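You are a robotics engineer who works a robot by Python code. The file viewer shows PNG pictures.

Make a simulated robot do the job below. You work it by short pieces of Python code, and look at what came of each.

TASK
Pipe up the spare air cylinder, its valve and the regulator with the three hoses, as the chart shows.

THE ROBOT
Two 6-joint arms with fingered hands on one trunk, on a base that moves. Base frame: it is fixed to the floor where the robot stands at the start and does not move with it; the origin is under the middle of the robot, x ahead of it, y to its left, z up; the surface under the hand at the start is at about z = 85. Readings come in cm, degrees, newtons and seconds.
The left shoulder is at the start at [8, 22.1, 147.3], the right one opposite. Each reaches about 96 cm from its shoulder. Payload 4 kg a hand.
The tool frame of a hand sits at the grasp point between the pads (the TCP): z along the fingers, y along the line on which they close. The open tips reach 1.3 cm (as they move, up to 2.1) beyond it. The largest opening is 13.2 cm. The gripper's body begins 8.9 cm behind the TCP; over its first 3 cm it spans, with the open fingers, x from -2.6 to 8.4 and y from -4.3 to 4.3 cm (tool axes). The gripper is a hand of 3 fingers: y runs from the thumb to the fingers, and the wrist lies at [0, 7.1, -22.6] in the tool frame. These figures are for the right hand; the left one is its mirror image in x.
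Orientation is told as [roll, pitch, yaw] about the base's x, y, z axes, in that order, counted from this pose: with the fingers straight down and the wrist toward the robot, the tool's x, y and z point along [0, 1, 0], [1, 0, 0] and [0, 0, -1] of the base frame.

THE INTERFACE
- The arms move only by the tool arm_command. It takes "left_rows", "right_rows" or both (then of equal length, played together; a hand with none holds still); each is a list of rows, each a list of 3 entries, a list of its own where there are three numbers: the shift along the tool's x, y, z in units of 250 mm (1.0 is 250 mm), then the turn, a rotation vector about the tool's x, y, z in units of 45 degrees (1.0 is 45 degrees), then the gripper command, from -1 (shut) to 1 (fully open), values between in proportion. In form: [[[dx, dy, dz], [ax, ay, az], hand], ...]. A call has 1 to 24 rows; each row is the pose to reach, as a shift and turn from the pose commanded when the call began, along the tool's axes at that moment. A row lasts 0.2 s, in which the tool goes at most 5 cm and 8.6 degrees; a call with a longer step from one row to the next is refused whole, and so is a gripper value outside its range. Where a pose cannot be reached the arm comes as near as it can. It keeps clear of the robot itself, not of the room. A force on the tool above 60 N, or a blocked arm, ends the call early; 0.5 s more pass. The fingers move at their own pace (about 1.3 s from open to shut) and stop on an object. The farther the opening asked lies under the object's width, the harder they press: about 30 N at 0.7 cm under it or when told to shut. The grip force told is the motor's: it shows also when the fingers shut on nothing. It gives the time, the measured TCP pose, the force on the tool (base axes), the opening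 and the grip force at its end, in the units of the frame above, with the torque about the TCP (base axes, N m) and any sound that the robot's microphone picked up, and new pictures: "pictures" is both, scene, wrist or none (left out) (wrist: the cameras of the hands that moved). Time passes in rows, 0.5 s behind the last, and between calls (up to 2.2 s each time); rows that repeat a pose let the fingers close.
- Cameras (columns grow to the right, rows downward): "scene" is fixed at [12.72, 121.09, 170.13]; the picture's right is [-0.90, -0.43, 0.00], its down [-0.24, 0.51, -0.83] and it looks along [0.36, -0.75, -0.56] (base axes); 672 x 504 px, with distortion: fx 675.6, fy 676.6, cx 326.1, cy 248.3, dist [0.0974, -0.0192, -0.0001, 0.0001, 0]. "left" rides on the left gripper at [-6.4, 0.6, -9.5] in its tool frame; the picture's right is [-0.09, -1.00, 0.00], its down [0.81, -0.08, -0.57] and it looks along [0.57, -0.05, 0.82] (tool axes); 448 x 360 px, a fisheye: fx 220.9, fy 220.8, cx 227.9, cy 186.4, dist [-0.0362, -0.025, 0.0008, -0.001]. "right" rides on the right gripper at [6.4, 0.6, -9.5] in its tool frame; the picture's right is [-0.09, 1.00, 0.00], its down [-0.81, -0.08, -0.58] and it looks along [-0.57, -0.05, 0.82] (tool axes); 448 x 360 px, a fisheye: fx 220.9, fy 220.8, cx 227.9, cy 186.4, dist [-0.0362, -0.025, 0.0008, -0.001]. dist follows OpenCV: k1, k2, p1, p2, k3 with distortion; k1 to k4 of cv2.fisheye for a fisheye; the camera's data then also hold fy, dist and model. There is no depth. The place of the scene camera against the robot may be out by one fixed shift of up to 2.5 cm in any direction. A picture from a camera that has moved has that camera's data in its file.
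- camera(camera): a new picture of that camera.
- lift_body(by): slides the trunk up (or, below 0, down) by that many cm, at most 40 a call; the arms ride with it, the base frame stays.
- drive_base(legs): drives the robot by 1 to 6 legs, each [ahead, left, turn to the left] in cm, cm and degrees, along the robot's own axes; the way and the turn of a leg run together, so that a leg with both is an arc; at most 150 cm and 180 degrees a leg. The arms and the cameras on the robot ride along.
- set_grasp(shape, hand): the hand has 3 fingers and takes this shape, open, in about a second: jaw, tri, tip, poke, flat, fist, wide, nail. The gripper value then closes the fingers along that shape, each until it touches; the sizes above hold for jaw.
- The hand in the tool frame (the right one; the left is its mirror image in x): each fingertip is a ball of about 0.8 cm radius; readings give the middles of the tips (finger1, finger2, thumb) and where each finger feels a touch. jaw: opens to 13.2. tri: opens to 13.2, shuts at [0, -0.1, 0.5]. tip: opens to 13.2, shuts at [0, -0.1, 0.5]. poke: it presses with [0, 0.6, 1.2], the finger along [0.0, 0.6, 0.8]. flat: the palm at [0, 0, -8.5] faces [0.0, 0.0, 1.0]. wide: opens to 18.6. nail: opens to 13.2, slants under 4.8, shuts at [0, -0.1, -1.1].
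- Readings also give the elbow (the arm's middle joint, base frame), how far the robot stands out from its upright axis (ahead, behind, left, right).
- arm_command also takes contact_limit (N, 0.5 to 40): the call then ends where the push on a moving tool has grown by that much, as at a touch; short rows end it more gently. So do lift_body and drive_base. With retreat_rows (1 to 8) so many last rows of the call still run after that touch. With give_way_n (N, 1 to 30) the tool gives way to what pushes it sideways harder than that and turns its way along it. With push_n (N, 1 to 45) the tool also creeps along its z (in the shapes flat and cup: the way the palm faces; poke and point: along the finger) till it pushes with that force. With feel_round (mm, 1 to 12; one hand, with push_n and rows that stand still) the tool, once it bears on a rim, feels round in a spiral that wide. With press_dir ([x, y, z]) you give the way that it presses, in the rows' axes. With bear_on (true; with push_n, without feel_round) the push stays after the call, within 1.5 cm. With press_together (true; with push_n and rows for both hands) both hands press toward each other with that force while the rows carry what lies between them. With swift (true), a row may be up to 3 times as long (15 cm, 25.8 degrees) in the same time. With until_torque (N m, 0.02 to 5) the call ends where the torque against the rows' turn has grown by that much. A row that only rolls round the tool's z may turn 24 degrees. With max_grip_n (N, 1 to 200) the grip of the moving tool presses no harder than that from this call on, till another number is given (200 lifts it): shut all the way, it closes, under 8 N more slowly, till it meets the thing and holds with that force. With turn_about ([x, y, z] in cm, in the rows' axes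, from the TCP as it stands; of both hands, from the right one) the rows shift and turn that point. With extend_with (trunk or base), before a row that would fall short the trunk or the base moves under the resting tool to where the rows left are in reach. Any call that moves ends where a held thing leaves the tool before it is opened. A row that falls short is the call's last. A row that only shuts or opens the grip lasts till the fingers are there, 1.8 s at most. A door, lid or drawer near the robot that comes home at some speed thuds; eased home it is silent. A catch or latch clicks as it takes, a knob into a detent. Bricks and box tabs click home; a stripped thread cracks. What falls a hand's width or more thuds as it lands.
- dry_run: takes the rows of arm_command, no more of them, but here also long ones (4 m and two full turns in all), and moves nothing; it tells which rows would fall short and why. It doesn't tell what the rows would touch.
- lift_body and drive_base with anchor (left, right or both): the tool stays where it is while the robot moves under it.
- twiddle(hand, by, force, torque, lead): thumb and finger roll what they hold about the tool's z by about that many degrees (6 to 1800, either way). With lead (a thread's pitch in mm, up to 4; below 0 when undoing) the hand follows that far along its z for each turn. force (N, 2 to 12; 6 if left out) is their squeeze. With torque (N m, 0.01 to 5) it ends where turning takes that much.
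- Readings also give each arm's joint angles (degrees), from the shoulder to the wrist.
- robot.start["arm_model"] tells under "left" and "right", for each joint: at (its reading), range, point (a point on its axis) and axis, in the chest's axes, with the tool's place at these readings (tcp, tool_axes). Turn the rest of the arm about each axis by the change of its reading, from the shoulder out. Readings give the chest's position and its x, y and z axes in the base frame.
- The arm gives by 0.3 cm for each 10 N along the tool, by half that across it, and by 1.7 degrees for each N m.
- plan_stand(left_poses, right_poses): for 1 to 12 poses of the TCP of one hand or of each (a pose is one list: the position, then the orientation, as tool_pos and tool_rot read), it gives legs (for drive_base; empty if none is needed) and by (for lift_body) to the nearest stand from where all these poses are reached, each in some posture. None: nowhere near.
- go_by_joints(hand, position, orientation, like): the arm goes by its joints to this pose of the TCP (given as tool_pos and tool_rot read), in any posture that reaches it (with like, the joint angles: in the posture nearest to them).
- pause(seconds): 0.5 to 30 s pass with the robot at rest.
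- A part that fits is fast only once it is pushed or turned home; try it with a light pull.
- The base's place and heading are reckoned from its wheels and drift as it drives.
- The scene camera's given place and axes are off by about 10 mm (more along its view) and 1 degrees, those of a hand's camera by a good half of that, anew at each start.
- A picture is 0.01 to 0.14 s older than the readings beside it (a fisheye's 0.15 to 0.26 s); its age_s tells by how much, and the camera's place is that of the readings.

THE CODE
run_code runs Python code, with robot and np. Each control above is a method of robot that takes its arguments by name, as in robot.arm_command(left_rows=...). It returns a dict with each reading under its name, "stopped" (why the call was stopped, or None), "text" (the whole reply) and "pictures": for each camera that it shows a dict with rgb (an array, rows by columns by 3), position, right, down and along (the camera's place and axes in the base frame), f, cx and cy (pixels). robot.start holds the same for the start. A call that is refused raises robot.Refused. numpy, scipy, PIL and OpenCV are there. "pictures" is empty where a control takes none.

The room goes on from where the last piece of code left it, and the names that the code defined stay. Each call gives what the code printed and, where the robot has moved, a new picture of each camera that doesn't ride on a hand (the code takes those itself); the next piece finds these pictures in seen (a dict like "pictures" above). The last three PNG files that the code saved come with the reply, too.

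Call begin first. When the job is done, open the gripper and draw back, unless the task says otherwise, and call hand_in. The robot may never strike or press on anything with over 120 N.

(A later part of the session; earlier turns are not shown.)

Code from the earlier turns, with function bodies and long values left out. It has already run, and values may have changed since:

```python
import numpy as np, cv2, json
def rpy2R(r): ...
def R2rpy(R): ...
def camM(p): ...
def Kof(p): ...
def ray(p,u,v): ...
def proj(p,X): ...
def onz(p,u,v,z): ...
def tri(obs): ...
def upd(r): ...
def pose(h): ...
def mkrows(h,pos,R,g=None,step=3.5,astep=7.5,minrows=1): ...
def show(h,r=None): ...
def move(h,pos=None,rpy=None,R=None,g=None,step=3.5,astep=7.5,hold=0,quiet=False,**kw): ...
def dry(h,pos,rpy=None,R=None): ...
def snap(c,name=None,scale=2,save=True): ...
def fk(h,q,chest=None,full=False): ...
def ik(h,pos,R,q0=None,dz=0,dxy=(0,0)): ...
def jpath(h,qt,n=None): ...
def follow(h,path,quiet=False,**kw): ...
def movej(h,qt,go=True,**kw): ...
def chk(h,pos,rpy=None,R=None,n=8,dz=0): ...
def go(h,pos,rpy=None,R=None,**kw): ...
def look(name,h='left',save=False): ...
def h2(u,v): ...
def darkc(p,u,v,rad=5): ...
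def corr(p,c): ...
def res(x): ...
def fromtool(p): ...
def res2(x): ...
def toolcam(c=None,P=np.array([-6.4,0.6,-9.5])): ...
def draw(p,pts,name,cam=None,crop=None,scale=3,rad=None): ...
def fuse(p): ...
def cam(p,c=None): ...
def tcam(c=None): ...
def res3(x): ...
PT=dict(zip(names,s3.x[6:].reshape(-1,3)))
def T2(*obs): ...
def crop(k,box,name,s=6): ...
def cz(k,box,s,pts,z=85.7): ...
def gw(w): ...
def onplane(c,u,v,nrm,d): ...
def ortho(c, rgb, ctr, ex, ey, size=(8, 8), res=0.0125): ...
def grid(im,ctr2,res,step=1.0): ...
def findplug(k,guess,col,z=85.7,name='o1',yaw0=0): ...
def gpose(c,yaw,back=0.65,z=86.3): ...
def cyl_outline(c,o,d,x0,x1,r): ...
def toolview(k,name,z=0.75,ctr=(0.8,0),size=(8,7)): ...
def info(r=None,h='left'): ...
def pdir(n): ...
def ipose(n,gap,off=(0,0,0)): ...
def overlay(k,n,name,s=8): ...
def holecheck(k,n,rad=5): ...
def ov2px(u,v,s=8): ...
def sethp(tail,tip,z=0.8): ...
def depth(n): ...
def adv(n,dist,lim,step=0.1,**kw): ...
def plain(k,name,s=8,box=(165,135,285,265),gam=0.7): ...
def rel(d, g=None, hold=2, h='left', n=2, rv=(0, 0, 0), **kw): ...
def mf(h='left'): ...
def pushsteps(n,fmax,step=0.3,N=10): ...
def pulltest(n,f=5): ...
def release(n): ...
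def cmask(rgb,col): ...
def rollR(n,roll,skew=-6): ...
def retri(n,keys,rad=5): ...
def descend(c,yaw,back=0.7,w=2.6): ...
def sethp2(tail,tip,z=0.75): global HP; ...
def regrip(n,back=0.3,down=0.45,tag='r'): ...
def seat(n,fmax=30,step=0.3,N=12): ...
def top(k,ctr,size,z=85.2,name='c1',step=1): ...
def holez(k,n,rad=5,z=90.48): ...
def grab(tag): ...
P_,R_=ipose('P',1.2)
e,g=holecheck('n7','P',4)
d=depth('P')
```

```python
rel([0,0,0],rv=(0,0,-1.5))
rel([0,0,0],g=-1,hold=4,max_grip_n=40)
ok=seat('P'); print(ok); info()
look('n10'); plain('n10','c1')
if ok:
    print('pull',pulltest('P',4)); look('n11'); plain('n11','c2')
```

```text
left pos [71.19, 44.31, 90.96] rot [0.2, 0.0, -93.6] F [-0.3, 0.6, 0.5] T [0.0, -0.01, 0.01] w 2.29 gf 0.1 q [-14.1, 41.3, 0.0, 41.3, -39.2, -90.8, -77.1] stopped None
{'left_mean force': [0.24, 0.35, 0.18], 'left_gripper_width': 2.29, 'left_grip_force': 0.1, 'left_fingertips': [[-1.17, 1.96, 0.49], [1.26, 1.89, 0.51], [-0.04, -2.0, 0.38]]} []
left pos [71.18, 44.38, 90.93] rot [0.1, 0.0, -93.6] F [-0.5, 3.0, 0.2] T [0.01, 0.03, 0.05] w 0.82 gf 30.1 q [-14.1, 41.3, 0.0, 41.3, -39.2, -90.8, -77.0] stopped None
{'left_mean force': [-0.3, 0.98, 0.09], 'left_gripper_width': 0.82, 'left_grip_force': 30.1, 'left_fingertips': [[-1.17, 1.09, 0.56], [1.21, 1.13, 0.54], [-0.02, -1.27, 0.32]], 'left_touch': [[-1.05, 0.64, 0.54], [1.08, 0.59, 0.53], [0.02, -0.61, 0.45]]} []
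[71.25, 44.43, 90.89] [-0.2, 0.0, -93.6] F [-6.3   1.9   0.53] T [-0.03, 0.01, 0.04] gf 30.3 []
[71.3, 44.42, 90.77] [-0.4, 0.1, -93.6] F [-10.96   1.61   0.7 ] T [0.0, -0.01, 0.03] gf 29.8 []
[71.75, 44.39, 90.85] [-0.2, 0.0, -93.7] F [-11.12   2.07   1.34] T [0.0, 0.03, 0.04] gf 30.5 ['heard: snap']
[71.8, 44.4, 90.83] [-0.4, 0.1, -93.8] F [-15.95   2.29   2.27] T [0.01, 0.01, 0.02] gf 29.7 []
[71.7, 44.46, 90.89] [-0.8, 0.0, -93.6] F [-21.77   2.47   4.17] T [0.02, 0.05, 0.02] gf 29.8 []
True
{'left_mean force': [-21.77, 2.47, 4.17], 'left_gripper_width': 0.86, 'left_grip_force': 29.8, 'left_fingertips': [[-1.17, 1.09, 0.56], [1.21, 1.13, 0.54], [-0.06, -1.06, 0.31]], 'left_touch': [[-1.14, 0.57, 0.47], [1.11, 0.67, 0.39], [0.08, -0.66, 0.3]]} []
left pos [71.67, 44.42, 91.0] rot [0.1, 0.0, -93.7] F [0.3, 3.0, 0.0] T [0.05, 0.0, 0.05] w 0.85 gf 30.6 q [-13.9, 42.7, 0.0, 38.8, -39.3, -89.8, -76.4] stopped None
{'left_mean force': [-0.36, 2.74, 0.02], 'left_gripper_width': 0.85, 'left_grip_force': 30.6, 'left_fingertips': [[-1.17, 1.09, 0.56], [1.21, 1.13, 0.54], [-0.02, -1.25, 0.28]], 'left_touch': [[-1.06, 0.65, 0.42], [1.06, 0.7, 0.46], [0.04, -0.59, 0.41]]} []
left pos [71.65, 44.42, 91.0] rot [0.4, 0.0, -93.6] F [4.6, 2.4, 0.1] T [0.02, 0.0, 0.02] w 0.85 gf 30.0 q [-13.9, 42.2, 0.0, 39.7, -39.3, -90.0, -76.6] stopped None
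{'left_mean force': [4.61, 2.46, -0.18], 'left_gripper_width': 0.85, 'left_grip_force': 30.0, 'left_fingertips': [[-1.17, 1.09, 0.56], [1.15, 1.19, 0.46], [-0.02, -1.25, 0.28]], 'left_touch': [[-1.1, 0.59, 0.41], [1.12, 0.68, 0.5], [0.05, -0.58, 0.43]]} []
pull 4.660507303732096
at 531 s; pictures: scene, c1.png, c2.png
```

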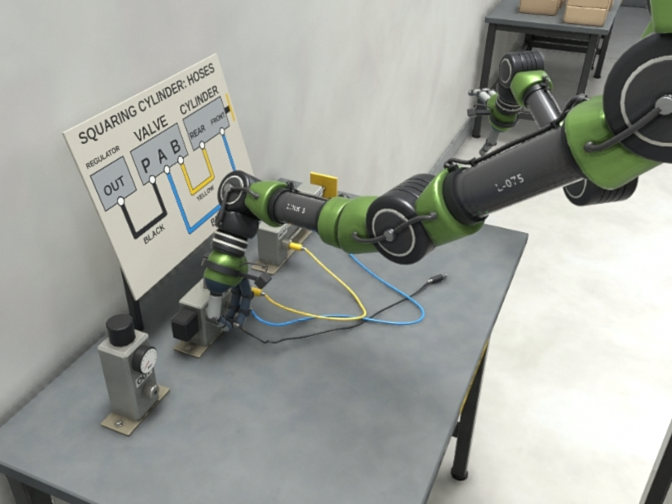

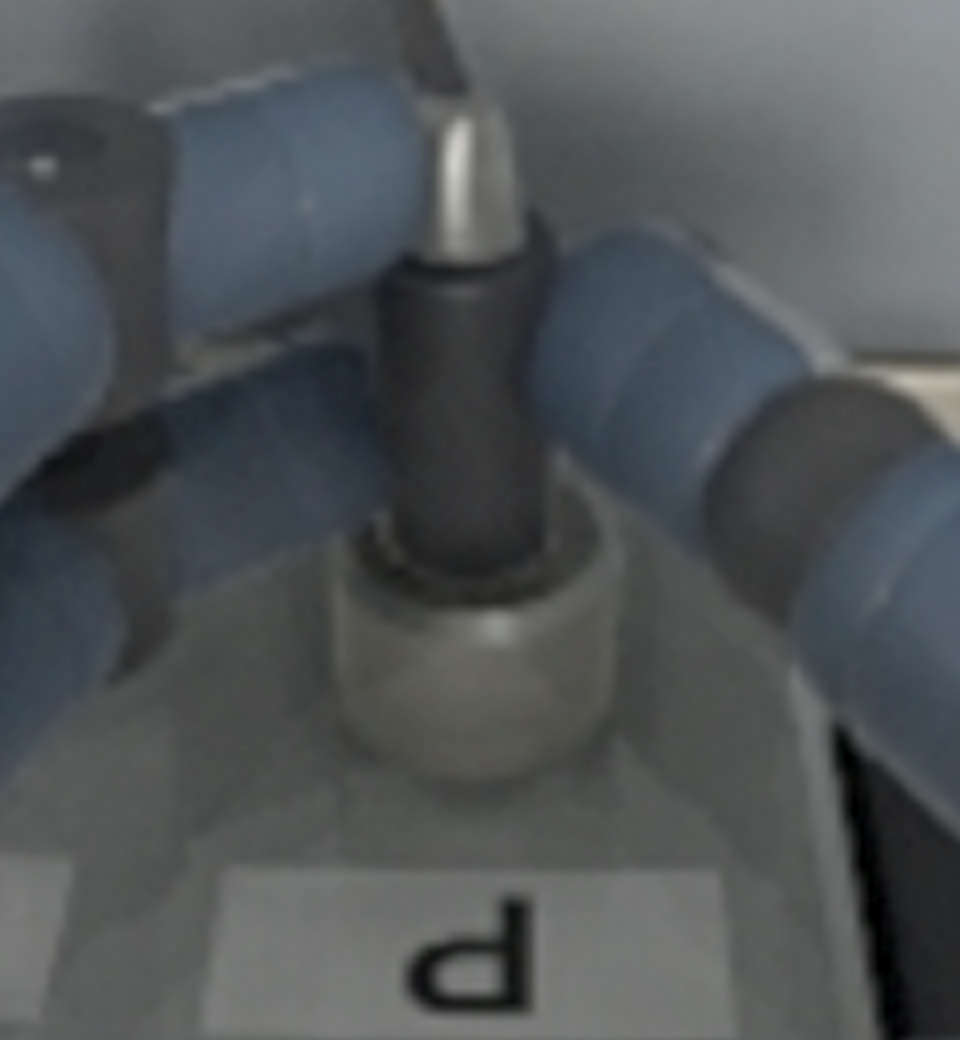

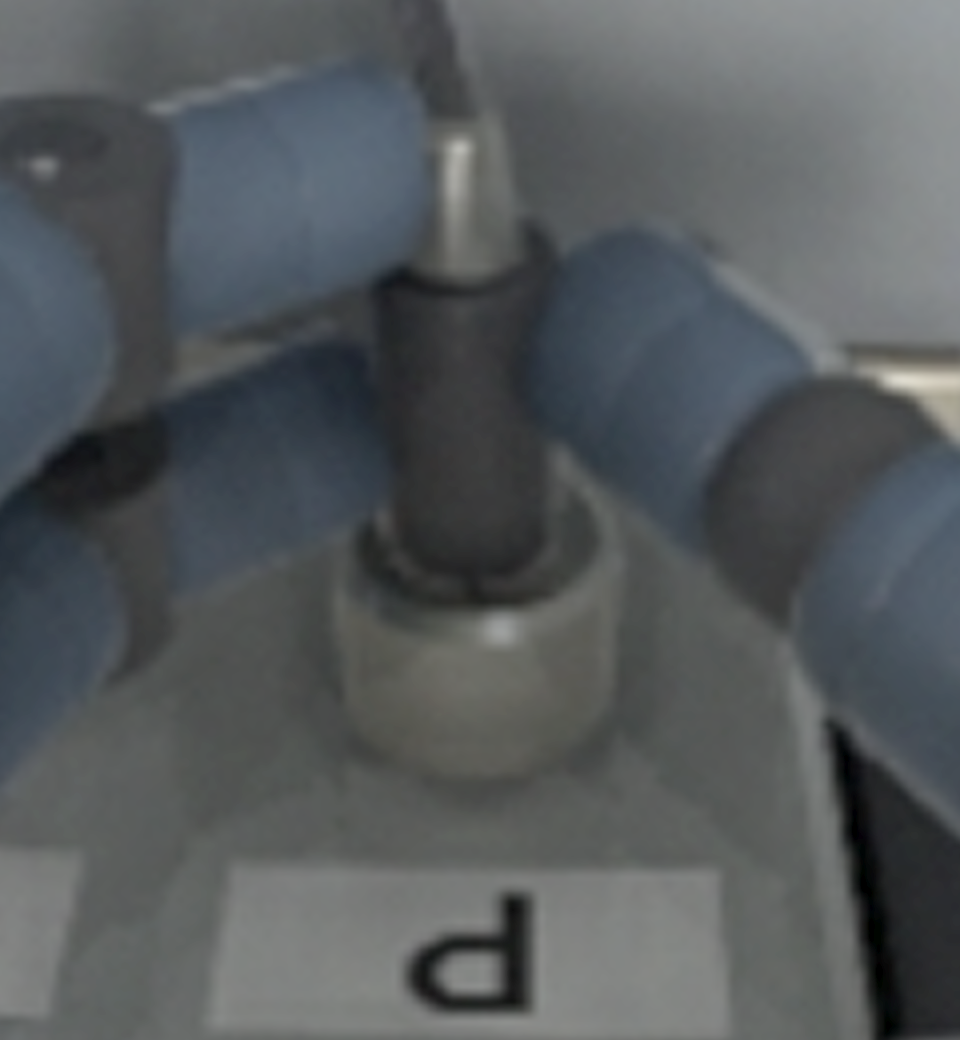

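```python
release('P')
go('left',[56,40,98],[0,0,-130],g=1); look('o0',save=True)
go('left',[48,24,97],[0,0,-180],g=gw(6))
go('left',[44.8,10,90],[0,0,-212]); look('o1',save=True)
top('o1',(44,10),10,z=85.65)
```

```text
left pos [71.67, 44.42, 91.0] rot [0.1, 0.0, -93.7] F [0.8, 2.2, 0.9] T [0.0, 0.06, 0.03] w 0.85 gf 30.0 q [-13.9, 42.8, 0.0, 38.6, -39.3, -89.7, -76.4] stopped None
{'left_gripper_width': 0.85, 'left_grip_force': 30.0, 'left_fingertips': [[-1.17, 1.09, 0.56], [1.15, 1.19, 0.46], [-0.02, -1.25, 0.28]], 'left_touch': [[-1.15, 0.64, 0.35], [1.07, 0.73, 0.53], [0.09, -0.6, 0.39]]} []
left pos [71.66, 44.38, 90.96] rot [0.1, 0.0, -93.7] F [-0.4, -0.5, -0.3] T [0.01, -0.01, -0.01] w 3.09 gf 0.0 q [-13.9, 42.8, 0.0, 38.6, -39.2, -89.6, -76.4] stopped None
{'left_mean force': [0.09, 0.85, 0.07], 'left_gripper_width': 3.09, 'left_grip_force': 0.0, 'left_fingertips': [[-1.21, 2.24, 0.61], [1.21, 2.33, 0.49], [-0.02, -2.37, 0.37]]} []
left pos [67.65, 44.47, 94.95] rot [0.2, 0.0, -93.8] F [0.2, -0.4, 0.0] T [0.0, -0.02, -0.01] w 3.09 gf 0.1 q [-14.9, 32.1, 0.0, 64.0, -40.1, -101.6, -85.1] stopped None
chk [56, 40, 98] None q [ -23.   11.    0.  101.  -38.  -96. -116.] err 0.00 margin 14
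left pos [55.97, 39.95, 97.85] rot [0.0, 0.1, -130.0] F [-0.1, -0.3, 0.0] T [-0.01, -0.02, 0.0] w 13.17 gf 0.0 q [-23.8, 10.4, 0.0, 101.6, -38.5, -96.9, -116.2] stopped None
chk [48, 24, 97] None q [ -43.    6.    0.  105.  -26.  -81. -140.] err 0.00 margin 21
left pos [48.0, 24.04, 97.13] rot [-0.3, 0.0, 179.7] F [-0.8, -0.3, -0.2] T [0.01, 0.02, -0.01] w 5.94 gf 0.1 q [-43.7, 6.0, 0.0, 105.9, -26.7, -81.6, -139.9] stopped None
chk [44.8, 10, 90] None q [ -54.   15.    0.   82.  -16.  -60. -155.] err 0.00 margin 17
left pos [44.77, 10.01, 90.15] rot [0.1, 0.0, 148.3] F [-0.3, -0.4, 0.1] T [0.01, 0.01, -0.01] w 5.95 gf 0.0 q [-54.5, 14.0, 0.0, 83.5, -16.6, -60.7, -153.8] stopped None
at 542 s; pictures: scene, o0.png, o1.png, c1.png
```

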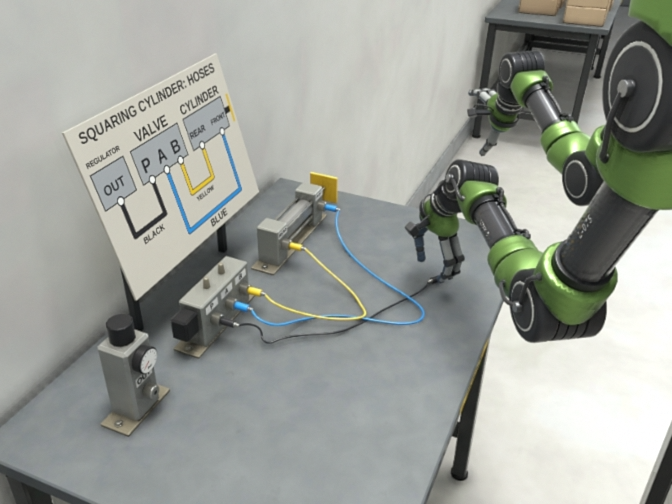

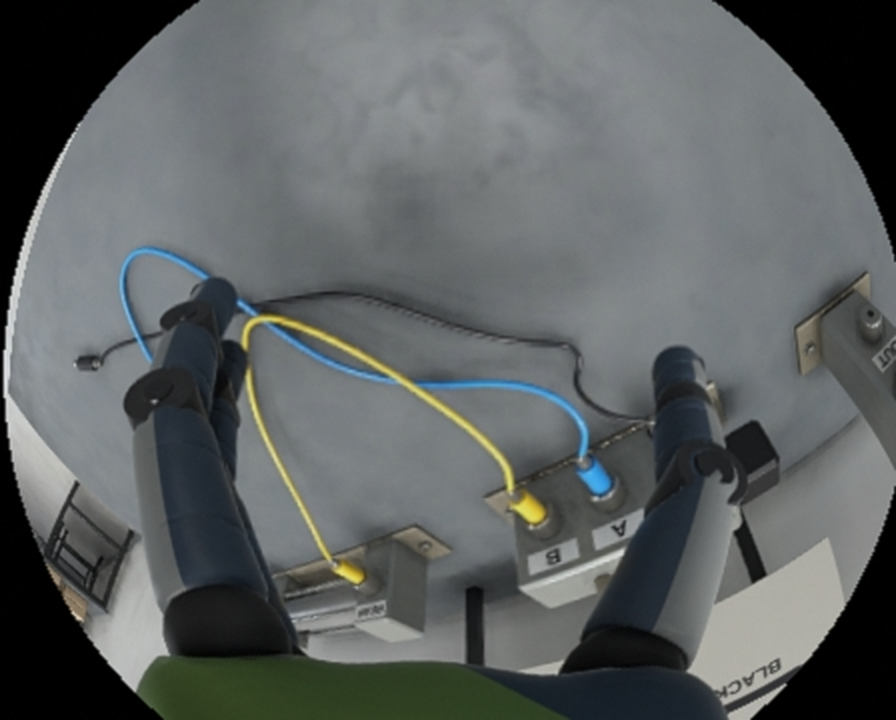

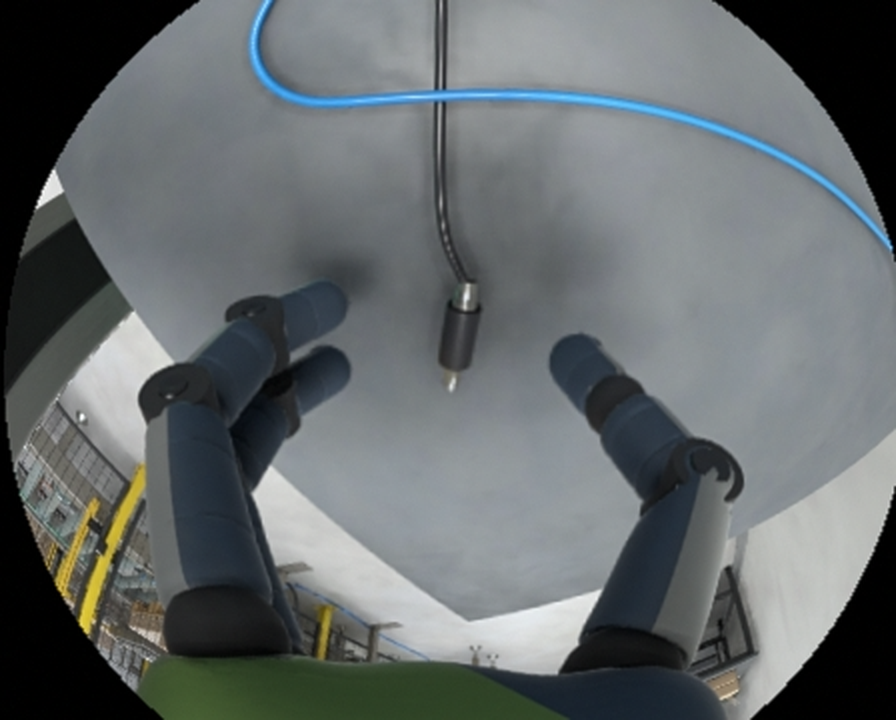

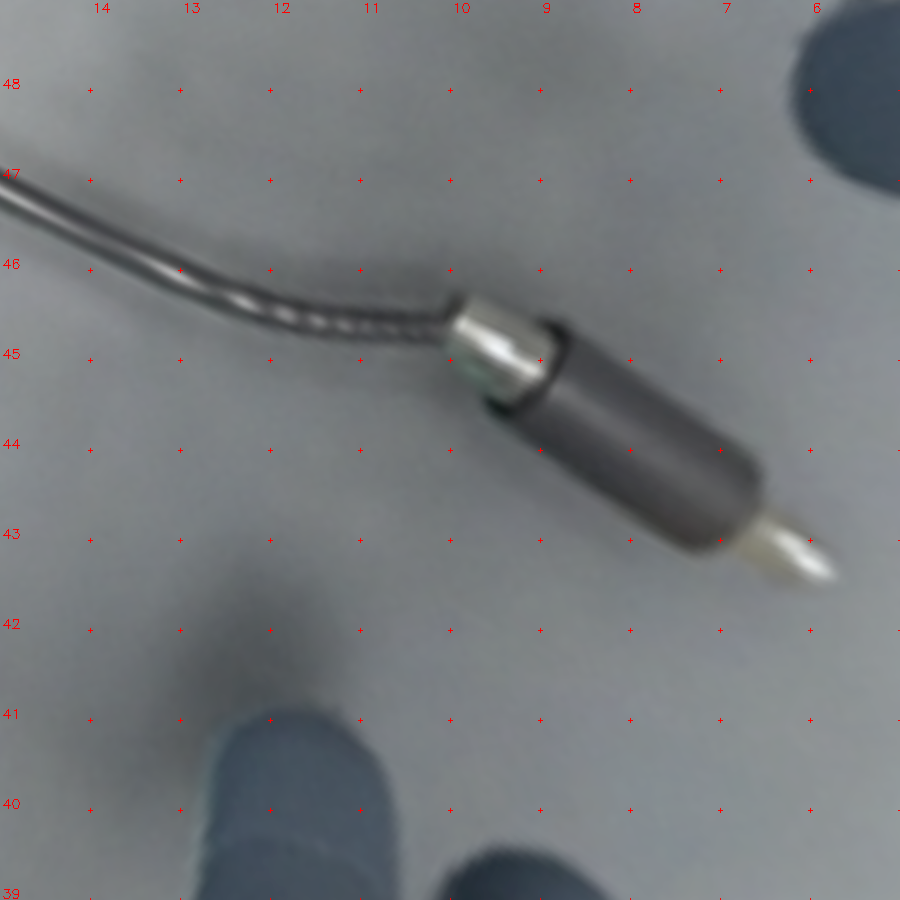

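```python
c=np.array([44.1,8.05]); yaw=-124
P_,R_=gpose(c,yaw,z=89); go('left',P_,R=R_,g=gw(3))
descend(c,yaw,back=0.35,w=2.5)
look('o2'); toolview('o2','v0')
```

```text
chk [44.42  8.62 89.  ] None q [ -55.   16.    0.   79.  -16.  -58. -155.] err 0.00 margin 17
left pos [44.62, 8.55, 88.99] rot [0.1, 0.0, 146.2] F [-0.6, -0.8, 0.1] T [-0.01, -0.01, -0.01] w 3.26 gf 0.1 q [-55.3, 15.5, 0.0, 79.8, -16.1, -58.2, -154.5] stopped None
left pos [44.19, 8.39, 87.7] rot [0.1, -0.1, 145.7] F [-0.1, -0.2, -0.6] T [0.0, -0.01, 0.01] w 2.64 gf 0.1 q [-55.7, 15.6, 0.0, 77.4, -16.4, -56.0, -153.9] stopped None
left pos [44.36, 8.29, 86.53] rot [0.2, -0.1, 146.2] F [-0.5, -0.9, 1.6] T [-0.02, -0.01, -0.02] w 2.52 gf 0.2 q [-55.7, 16.1, 0.0, 74.7, -17.1, -54.0, -152.6] stopped stopped in row 12 (left hand): the force on the tool changed by as much as was asked; the commanded pose now lies on the row's line, as far along as the tool got
{'left_gripper_width': 2.52, 'left_grip_force': 0.2, 'left_fingertips': [[-1.26, 1.97, 0.48], [1.16, 2.13, 0.56], [0.02, -2.14, 0.38]], 'left_touch': [None, None, [-0.02, -2.34, 1.55]]} ["stopped in row 12 (left hand): the force on the tool changed by as much as was asked; the commanded pose now lies on the row's line, as far along as the tool got"]
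at 548 s; pictures: scene, v0.png
```

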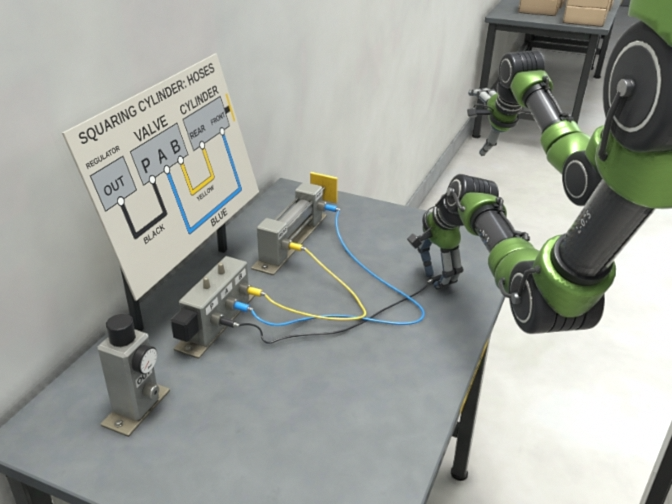

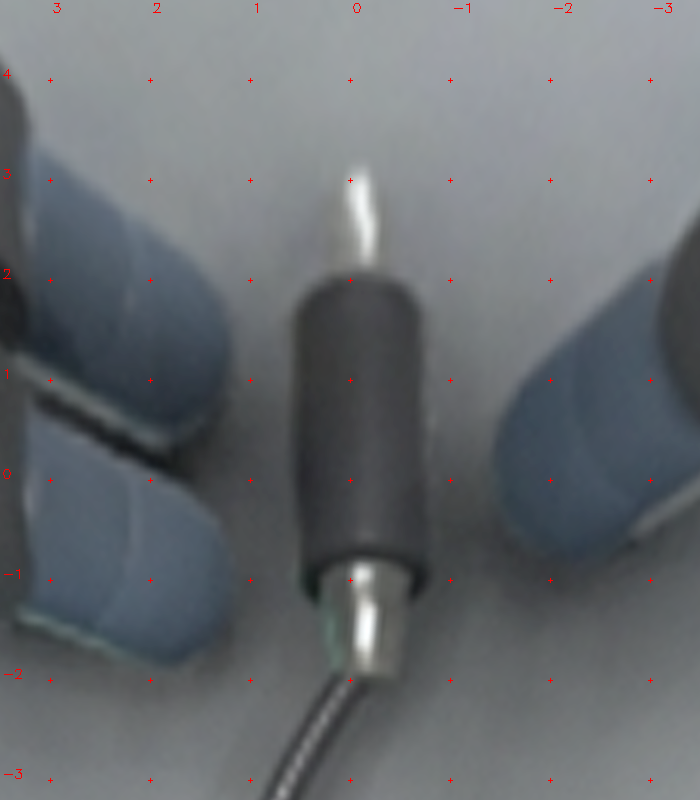

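```python
rel([0,0,-0.04],g=-1,hold=5,max_grip_n=12)
look('o3'); plain('o3','c1')
def tailgo(xy,z,hyaw,**kw):
    R=rpy2R([0,0,hyaw]); p=np.r_[xy,z]+R@[1.85,0,0]
    return go('left',p,R=R,**kw)
tailgo([45.2,10.6],88,-214,step=0.4,quiet=True)
for xy,hy in[([41.5,13.6],-212),([38.5,17.6],-208),([36.5,23],-204)]:
    r=tailgo(xy,88.2,hy,step=0.7,contact_limit=3)
    if r['stopped']: break
info(); look('o4',save=True)
```

```text
left pos [44.16, 8.23, 86.55] rot [0.2, -0.2, 146.1] F [0.5, -0.1, 0.6] T [-0.01, 0.02, -0.02] w 1.18 gf 12.5 q [-55.7, 16.0, 0.0, 74.7, -17.1, -54.0, -152.5] stopped None
{'left_mean force': [0.07, 0.0, 0.7], 'left_gripper_width': 1.18, 'left_grip_force': 12.5, 'left_fingertips': [[-1.2, 1.32, 0.51], [1.23, 1.28, 0.49], [0.03, -1.25, 0.3]], 'left_touch': [[-0.96, 0.81, 0.57], [1.1, 0.8, 0.65], [-0.07, -0.59, 0.47]]} []
chk [44.17  9.07 88.  ] None q [ -55.   15.    0.   79.  -16.  -57. -155.] err 0.00 margin 17
chk [40.52 12.03 88.2 ] None q [ -57.    8.    0.   88.  -18.  -60. -151.] err 0.00 margin 18
left pos [40.47, 12.18, 88.04] rot [-0.3, 0.0, 147.8] F [0.6, -0.1, -1.1] T [-0.05, -0.04, 0.0] w 1.07 gf 11.7 q [-57.4, 7.6, 0.0, 88.6, -18.7, -60.2, -150.9] stopped None
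chk [37.63 15.97 88.2 ] None q [ -58.    1.    0.   97.  -21.  -63. -146.] err 0.00 margin 21
left pos [37.81, 16.1, 88.21] rot [0.0, 0.3, 152.0] F [-0.9, -0.8, -0.3] T [0.01, 0.02, 0.02] w 1.07 gf 12.2 q [-58.5, 0.4, 0.0, 97.3, -21.6, -63.2, -145.8] stopped None
chk [35.75 21.31 88.2 ] None q [ -57.   -7.    0.  105.  -22.  -64. -144.] err 0.00 margin 26
left pos [35.65, 21.24, 88.33] rot [0.1, 0.0, 155.8] F [0.5, -0.7, -0.9] T [0.01, -0.02, -0.02] w 1.07 gf 12.1 q [-57.4, -7.3, 0.0, 105.4, -22.9, -64.8, -143.1] stopped None
{'left_gripper_width': 1.07, 'left_grip_force': 12.1, 'left_fingertips': [[-1.2, 1.26, 0.33], [1.23, 1.28, 0.49], [0.0, -1.23, 0.4]], 'left_touch': [[-1.08, 0.84, 0.57], [1.06, 0.66, 0.63], [0.0, -0.53, 0.45]]} []
at 561 s; pictures: scene, c1.png, o4.png
```

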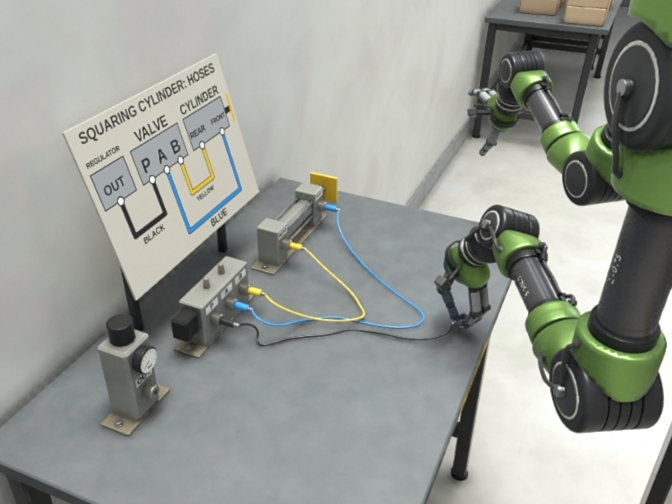

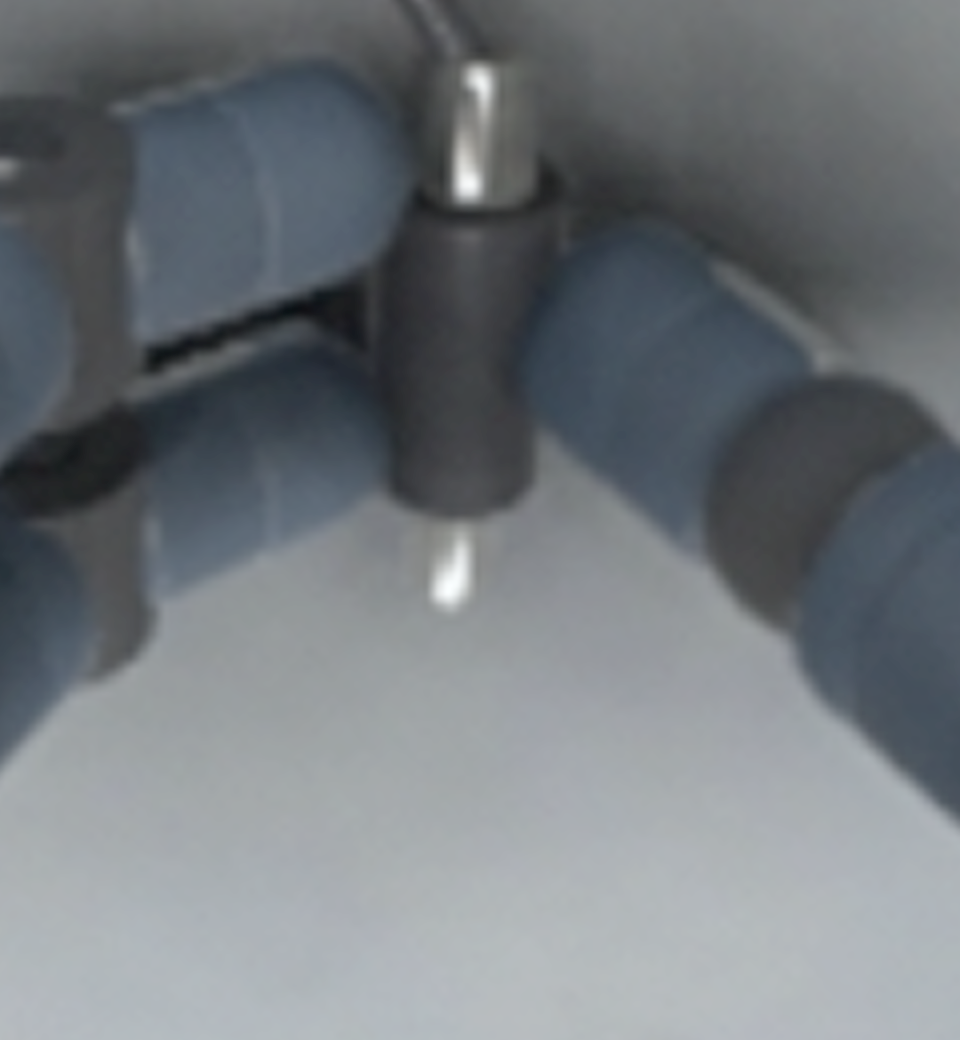

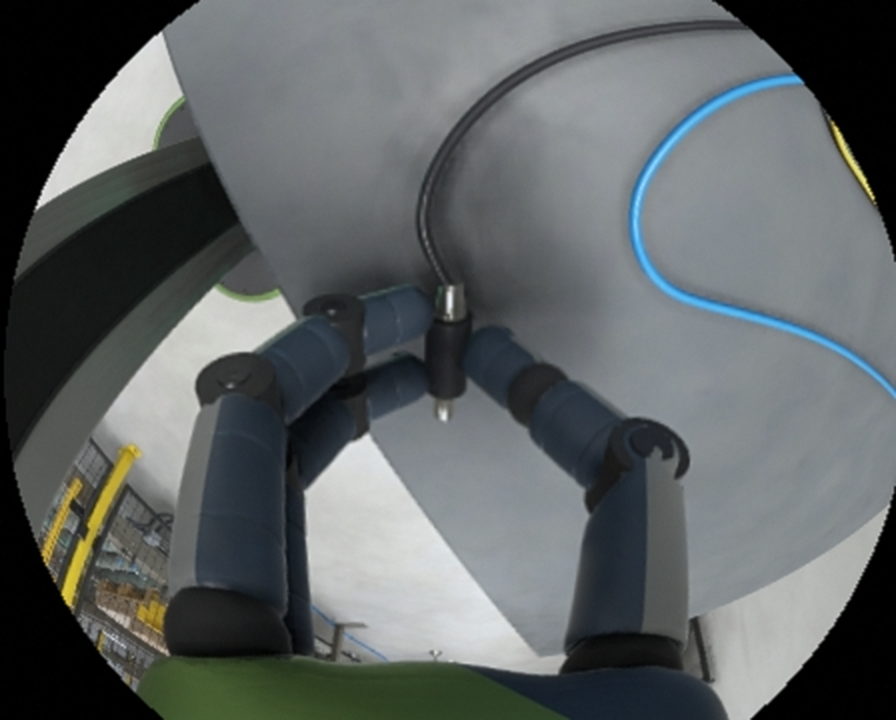

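```python
go('left',[37,32,94],[0,0,-188],step=1.5,astep=4)
go('left',[41,48,98],[0,0,-155],step=1.5,astep=4)
go('left',[51,62,98],[0,0,-120],step=1.5,astep=4)
go('left',[63,65,93],[0,0,-93],step=1.5,astep=4); info()
look('o5',save=True); plain('o5','c2')
```

```text
chk [37, 32, 94] None q [ -45.  -16.    0.  123.  -24.  -74. -143.] err 0.00 margin 24
left pos [36.95, 32.06, 93.87] rot [-0.1, 0.3, 172.1] F [0.3, -0.8, -0.1] T [0.0, 0.0, 0.04] w 1.07 gf 11.9 q [-46.0, -16.6, 0.0, 123.0, -24.6, -74.3, -142.0] stopped None
chk [41, 48, 98] None q [ -17.  -18.    0.  131.  -26.  -82. -142.] err 0.00 margin 16
left pos [40.93, 47.9, 98.0] rot [0.1, -0.4, -155.0] F [0.1, 0.2, -0.8] T [-0.02, -0.02, 0.0] w 1.02 gf 8.9 q [-17.1, -18.8, 0.0, 131.8, -25.4, -82.1, -141.4] stopped None
chk [51, 62, 98] None q [   6.    0.    0.  114.  -31.  -88. -132.] err 0.00 margin 17
left pos [51.19, 61.97, 98.06] rot [0.1, 0.3, -119.9] F [0.3, 0.0, -0.3] T [0.02, -0.02, 0.01] w 1.25 gf 7.8 q [5.7, -0.3, 0.0, 114.8, -31.7, -88.4, -132.1] stopped None
chk [63, 65, 93] None q [   7.   22.    0.   76.  -39.  -90. -103.] err 0.00 margin 25
left pos [62.89, 65.19, 92.96] rot [-0.1, 0.0, -93.4] F [-0.2, -0.3, -0.4] T [0.0, 0.01, 0.02] w 1.11 gf 8.9 q [6.5, 21.1, 0.0, 78.3, -39.3, -91.0, -103.4] stopped None
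{'left_gripper_width': 1.11, 'left_grip_force': 8.9, 'left_fingertips': [[-1.2, 1.33, 0.39], [1.22, 1.29, 0.47], [0.03, -1.25, 0.41]], 'left_touch': [[-0.98, 0.69, 0.66], [1.12, 0.72, 0.61], [-0.01, -0.56, 0.55]]} []
at 572 s; pictures: scene, o5.png, c2.png
```

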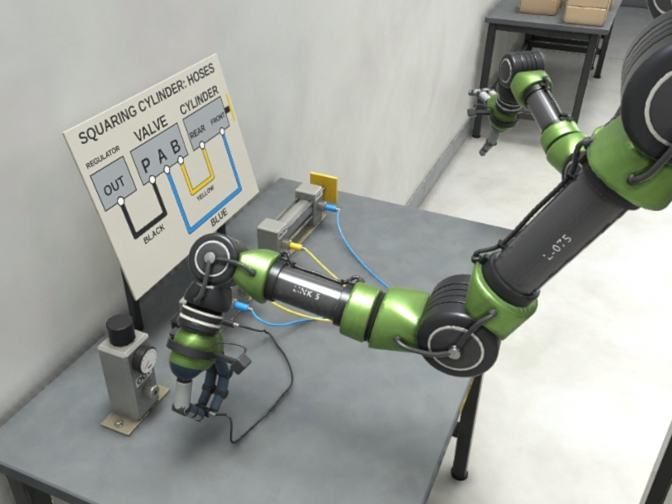

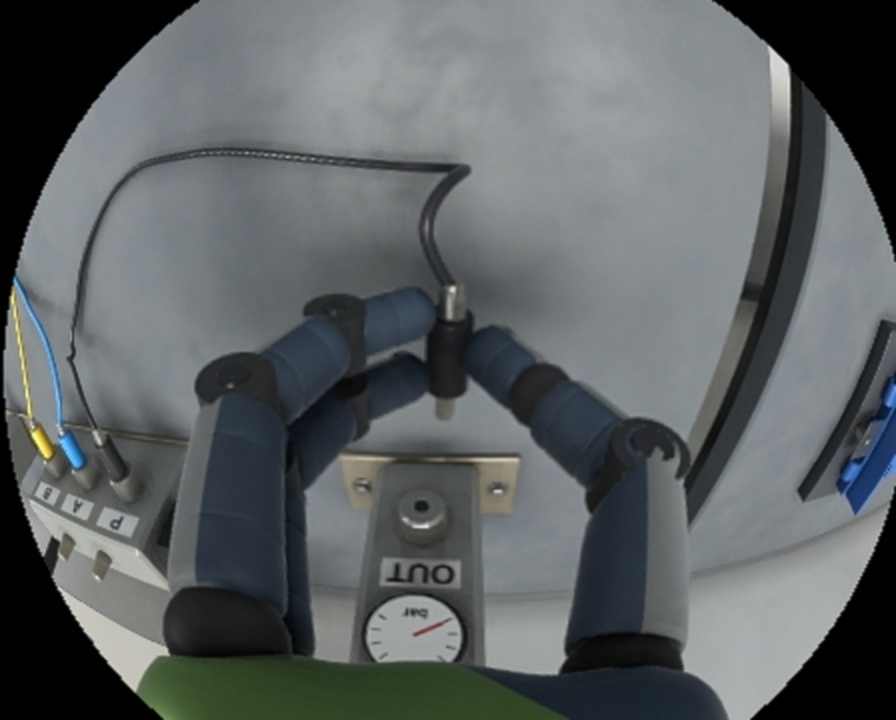

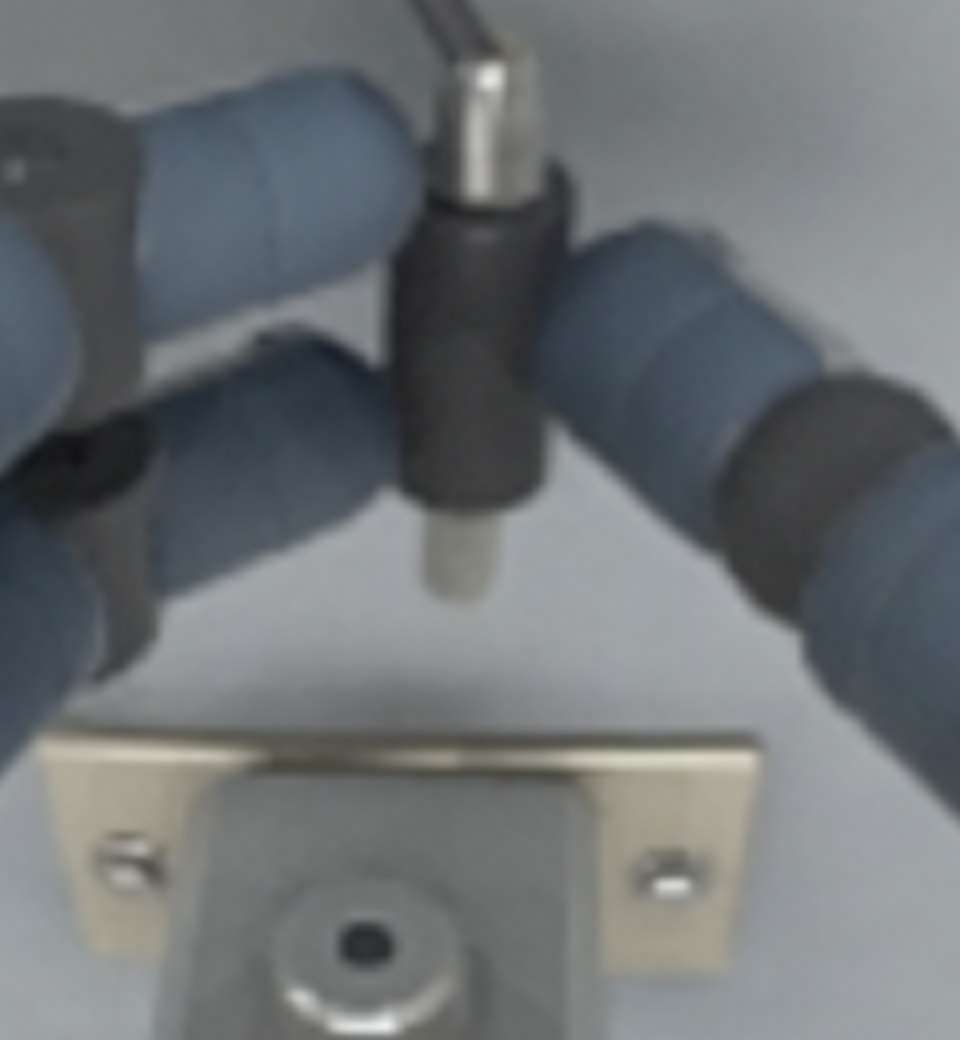

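```python
sethp2((492,55),(457,603),z=0.8)
holez('o5','OUT',4)
P_,R_=ipose('OUT',1.2)
go('left',P_+[-2,0,0.2],R=R_,step=1.5)
go('left',P_,R=R_,step=0.5,contact_limit=4)
look('o6',save=True); overlay('o6','OUT','v1'); holecheck('o6','OUT',4); info()
print(retri('OUT',['m1','m2','m3','o5','o6'],4))
```

```text
tail [-1.97 -0.05  0.8 ] tip [ 3.07 -0.19  0.8 ] len 5.04 skew -1.6
o5 OUT [209.88 252.13] [210.3 252.7] [73.13 64.11 90.48] shift [ 0.15  0.04 -0.05]
chk [66.71 63.85 91.53] None q [  5.  29.   0.  63. -40. -88. -95.] err 0.00 margin 25
left pos [66.7, 63.74, 91.44] rot [-0.2, -0.2, -89.9] F [0.6, 0.7, 0.2] T [0.01, 0.01, 0.01] w 1.11 gf 7.7 q [4.7, 28.3, 0.0, 64.6, -39.6, -89.4, -95.5] stopped None
chk [68.71 63.85 91.33] None q [  5.  33.   0.  56. -40. -86. -93.] err 0.00 margin 27
left pos [68.67, 63.92, 91.42] rot [0.0, 0.1, -90.4] F [0.7, 0.5, 0.5] T [-0.05, 0.03, 0.02] w 1.2 gf 8.6 q [4.5, 32.1, 0.0, 58.1, -39.9, -87.0, -93.8] stopped None
hole px [221.3 222.9] pred [220.6 221.8] hole [72.98 64.13 90.63] gap 1.20 hole - axis [-0.    0.03  0.06] dir [1.   0.02 0.  ]
{'left_mean force': [-0.39, 0.1, -0.25], 'left_gripper_width': 1.2, 'left_grip_force': 7.8, 'left_fingertips': [[-1.2, 1.33, 0.39], [1.18, 1.26, 0.39], [0.03, -1.25, 0.41]], 'left_touch': [[-0.9, 0.72, 0.58], [1.15, 0.64, 0.6], [0.02, -0.58, 0.57]]} []
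m1 [252.93 268.99] [252.98 269.22]
m2 [174.66 266.67] [174.74 266.41]
m3 [218.36 206.07] [218.24 206.08]
o5 [209.88 252.13] [210.32 252.67]
o6 [220.55 221.84] [221.29 222.94]
OUT [73.05 64.09 90.51] was [72.98 64.07 90.53] [0.   0.06 0.04 0.03 0.06]
[73.05 64.09 90.51]
at 575 s; pictures: scene, o6.png, v1.png
```

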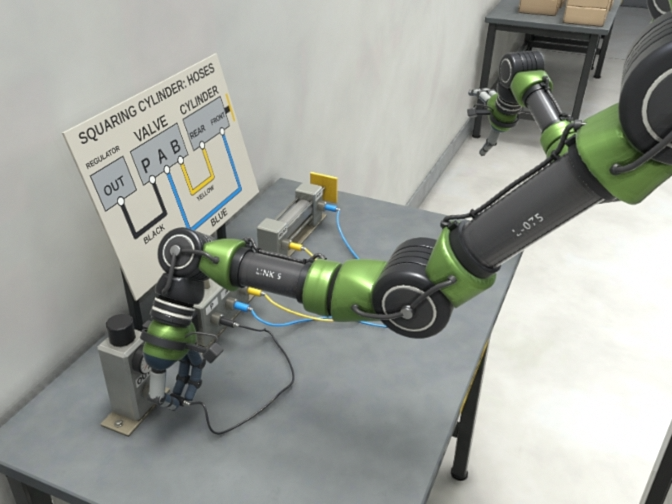

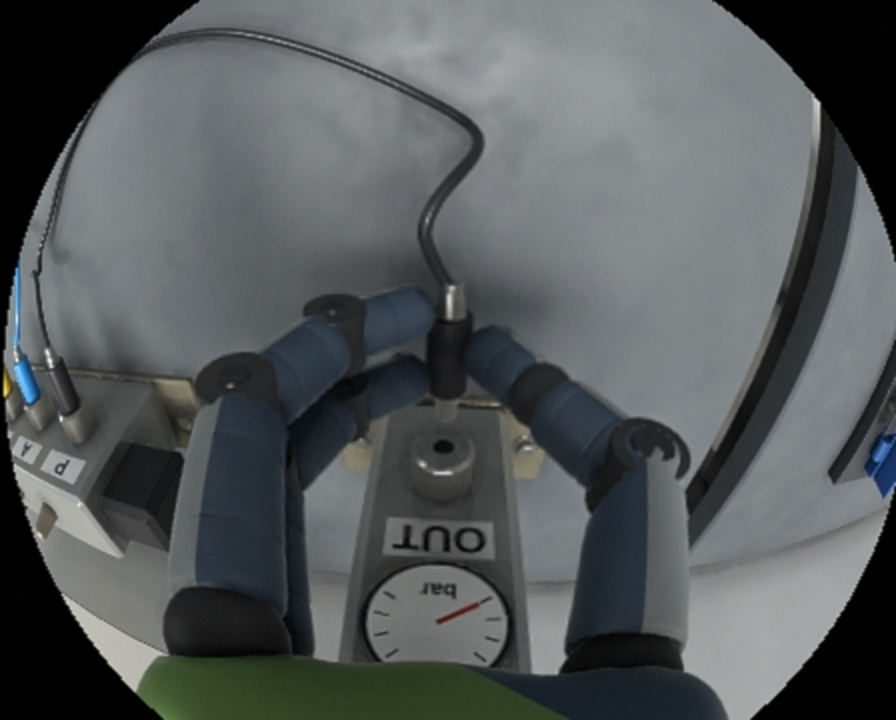

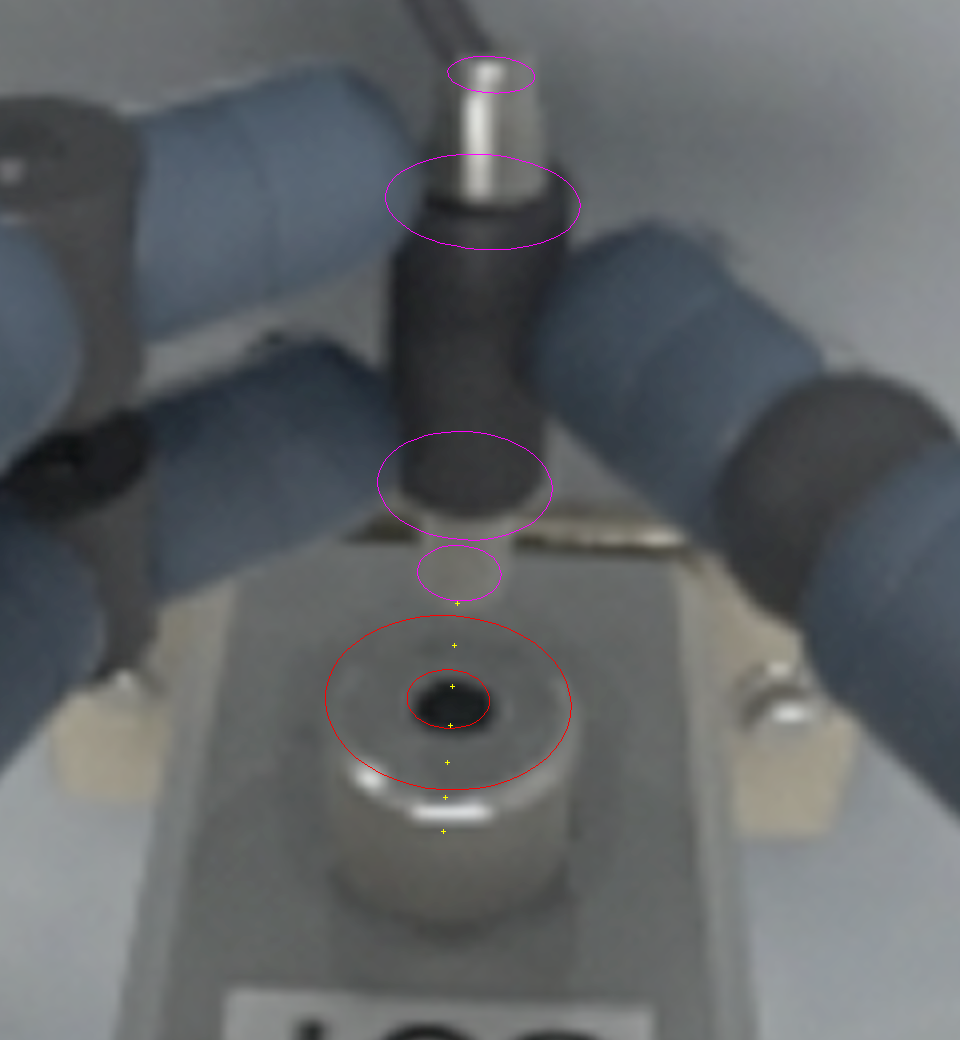

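```python
PT['OUT']=np.array([73.05,64.09,90.52])
rel([0.3,-0.02,0.0])
look('o7'); overlay('o7','OUT','v0'); e,g=holecheck('o7','OUT',4)
if np.linalg.norm(e)>0.1: rel(e*0.7)
adv('OUT',2.0,4)
look('o8'); overlay('o8','OUT','v1')
snap('scene','s2',save=False); crop('s2',(90,290,230,440),'c2',6)
```

```text
left pos [69.03, 63.78, 91.42] rot [0.0, 0.1, -90.4] F [0.2, 0.2, -0.7] T [0.0, 0.0, 0.0] w 1.2 gf 8.9 q [4.5, 32.7, 0.0, 57.2, -39.9, -86.7, -93.5] stopped None
{'left_mean force': [0.27, -0.13, -0.14], 'left_gripper_width': 1.2, 'left_grip_force': 8.9, 'left_fingertips': [[-1.2, 1.33, 0.39], [1.18, 1.26, 0.39], [0.03, -1.25, 0.41]], 'left_touch': [[-0.91, 0.75, 0.6], [1.1, 0.72, 0.63], [0.01, -0.53, 0.49]]} []
hole px [222.3 219.6] pred [222.1 219.2] hole [73.05 64.11 90.56] gap 1.00 hole - axis [-0.    0.09 -0.08] dir [1.   0.02 0.  ]
left pos [68.99, 63.85, 91.43] rot [0.0, 0.1, -90.4] F [-0.2, -0.5, -1.6] T [-0.01, -0.03, -0.01] w 1.2 gf 8.9 q [4.6, 32.8, 0.0, 57.0, -39.9, -86.6, -93.5] stopped None
{'left_mean force': [-0.13, 0.17, 0.18], 'left_gripper_width': 1.2, 'left_grip_force': 8.9, 'left_fingertips': [[-1.2, 1.33, 0.39], [1.18, 1.26, 0.39], [0.03, -1.25, 0.41]], 'left_touch': [[-0.85, 0.68, 0.61], [1.09, 0.67, 0.6], [0.05, -0.6, 0.47]]} []
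left pos [70.68, 63.94, 91.3] rot [0.0, 0.1, -90.4] F [-1.7, 0.3, -0.2] T [0.02, 0.0, -0.02] w 1.13 gf 11.8 q [4.4, 36.7, 0.0, 50.3, -40.1, -84.6, -91.6] stopped stopped in row 21 (left hand): the force on the tool changed by as much as was asked; the commanded pose now lies on the row's line, as far along as the tool got
{'left_gripper_width': 1.13, 'left_grip_force': 11.8, 'left_fingertips': [[-1.2, 1.33, 0.39], [1.18, 1.26, 0.39], [0.0, -1.22, 0.29]], 'left_touch': [[-1.03, 0.74, 0.64], [1.02, 0.62, 0.57], [0.02, -0.67, 0.49]]} ["stopped in row 21 (left hand): the force on the tool changed by as much as was asked; the commanded pose now lies on the row's line, as far along as the tool got"]
depth 0.71 off [-0.    0.01 -0.02]
at 582 s; pictures: scene, v0.png, v1.png, c2.png
```

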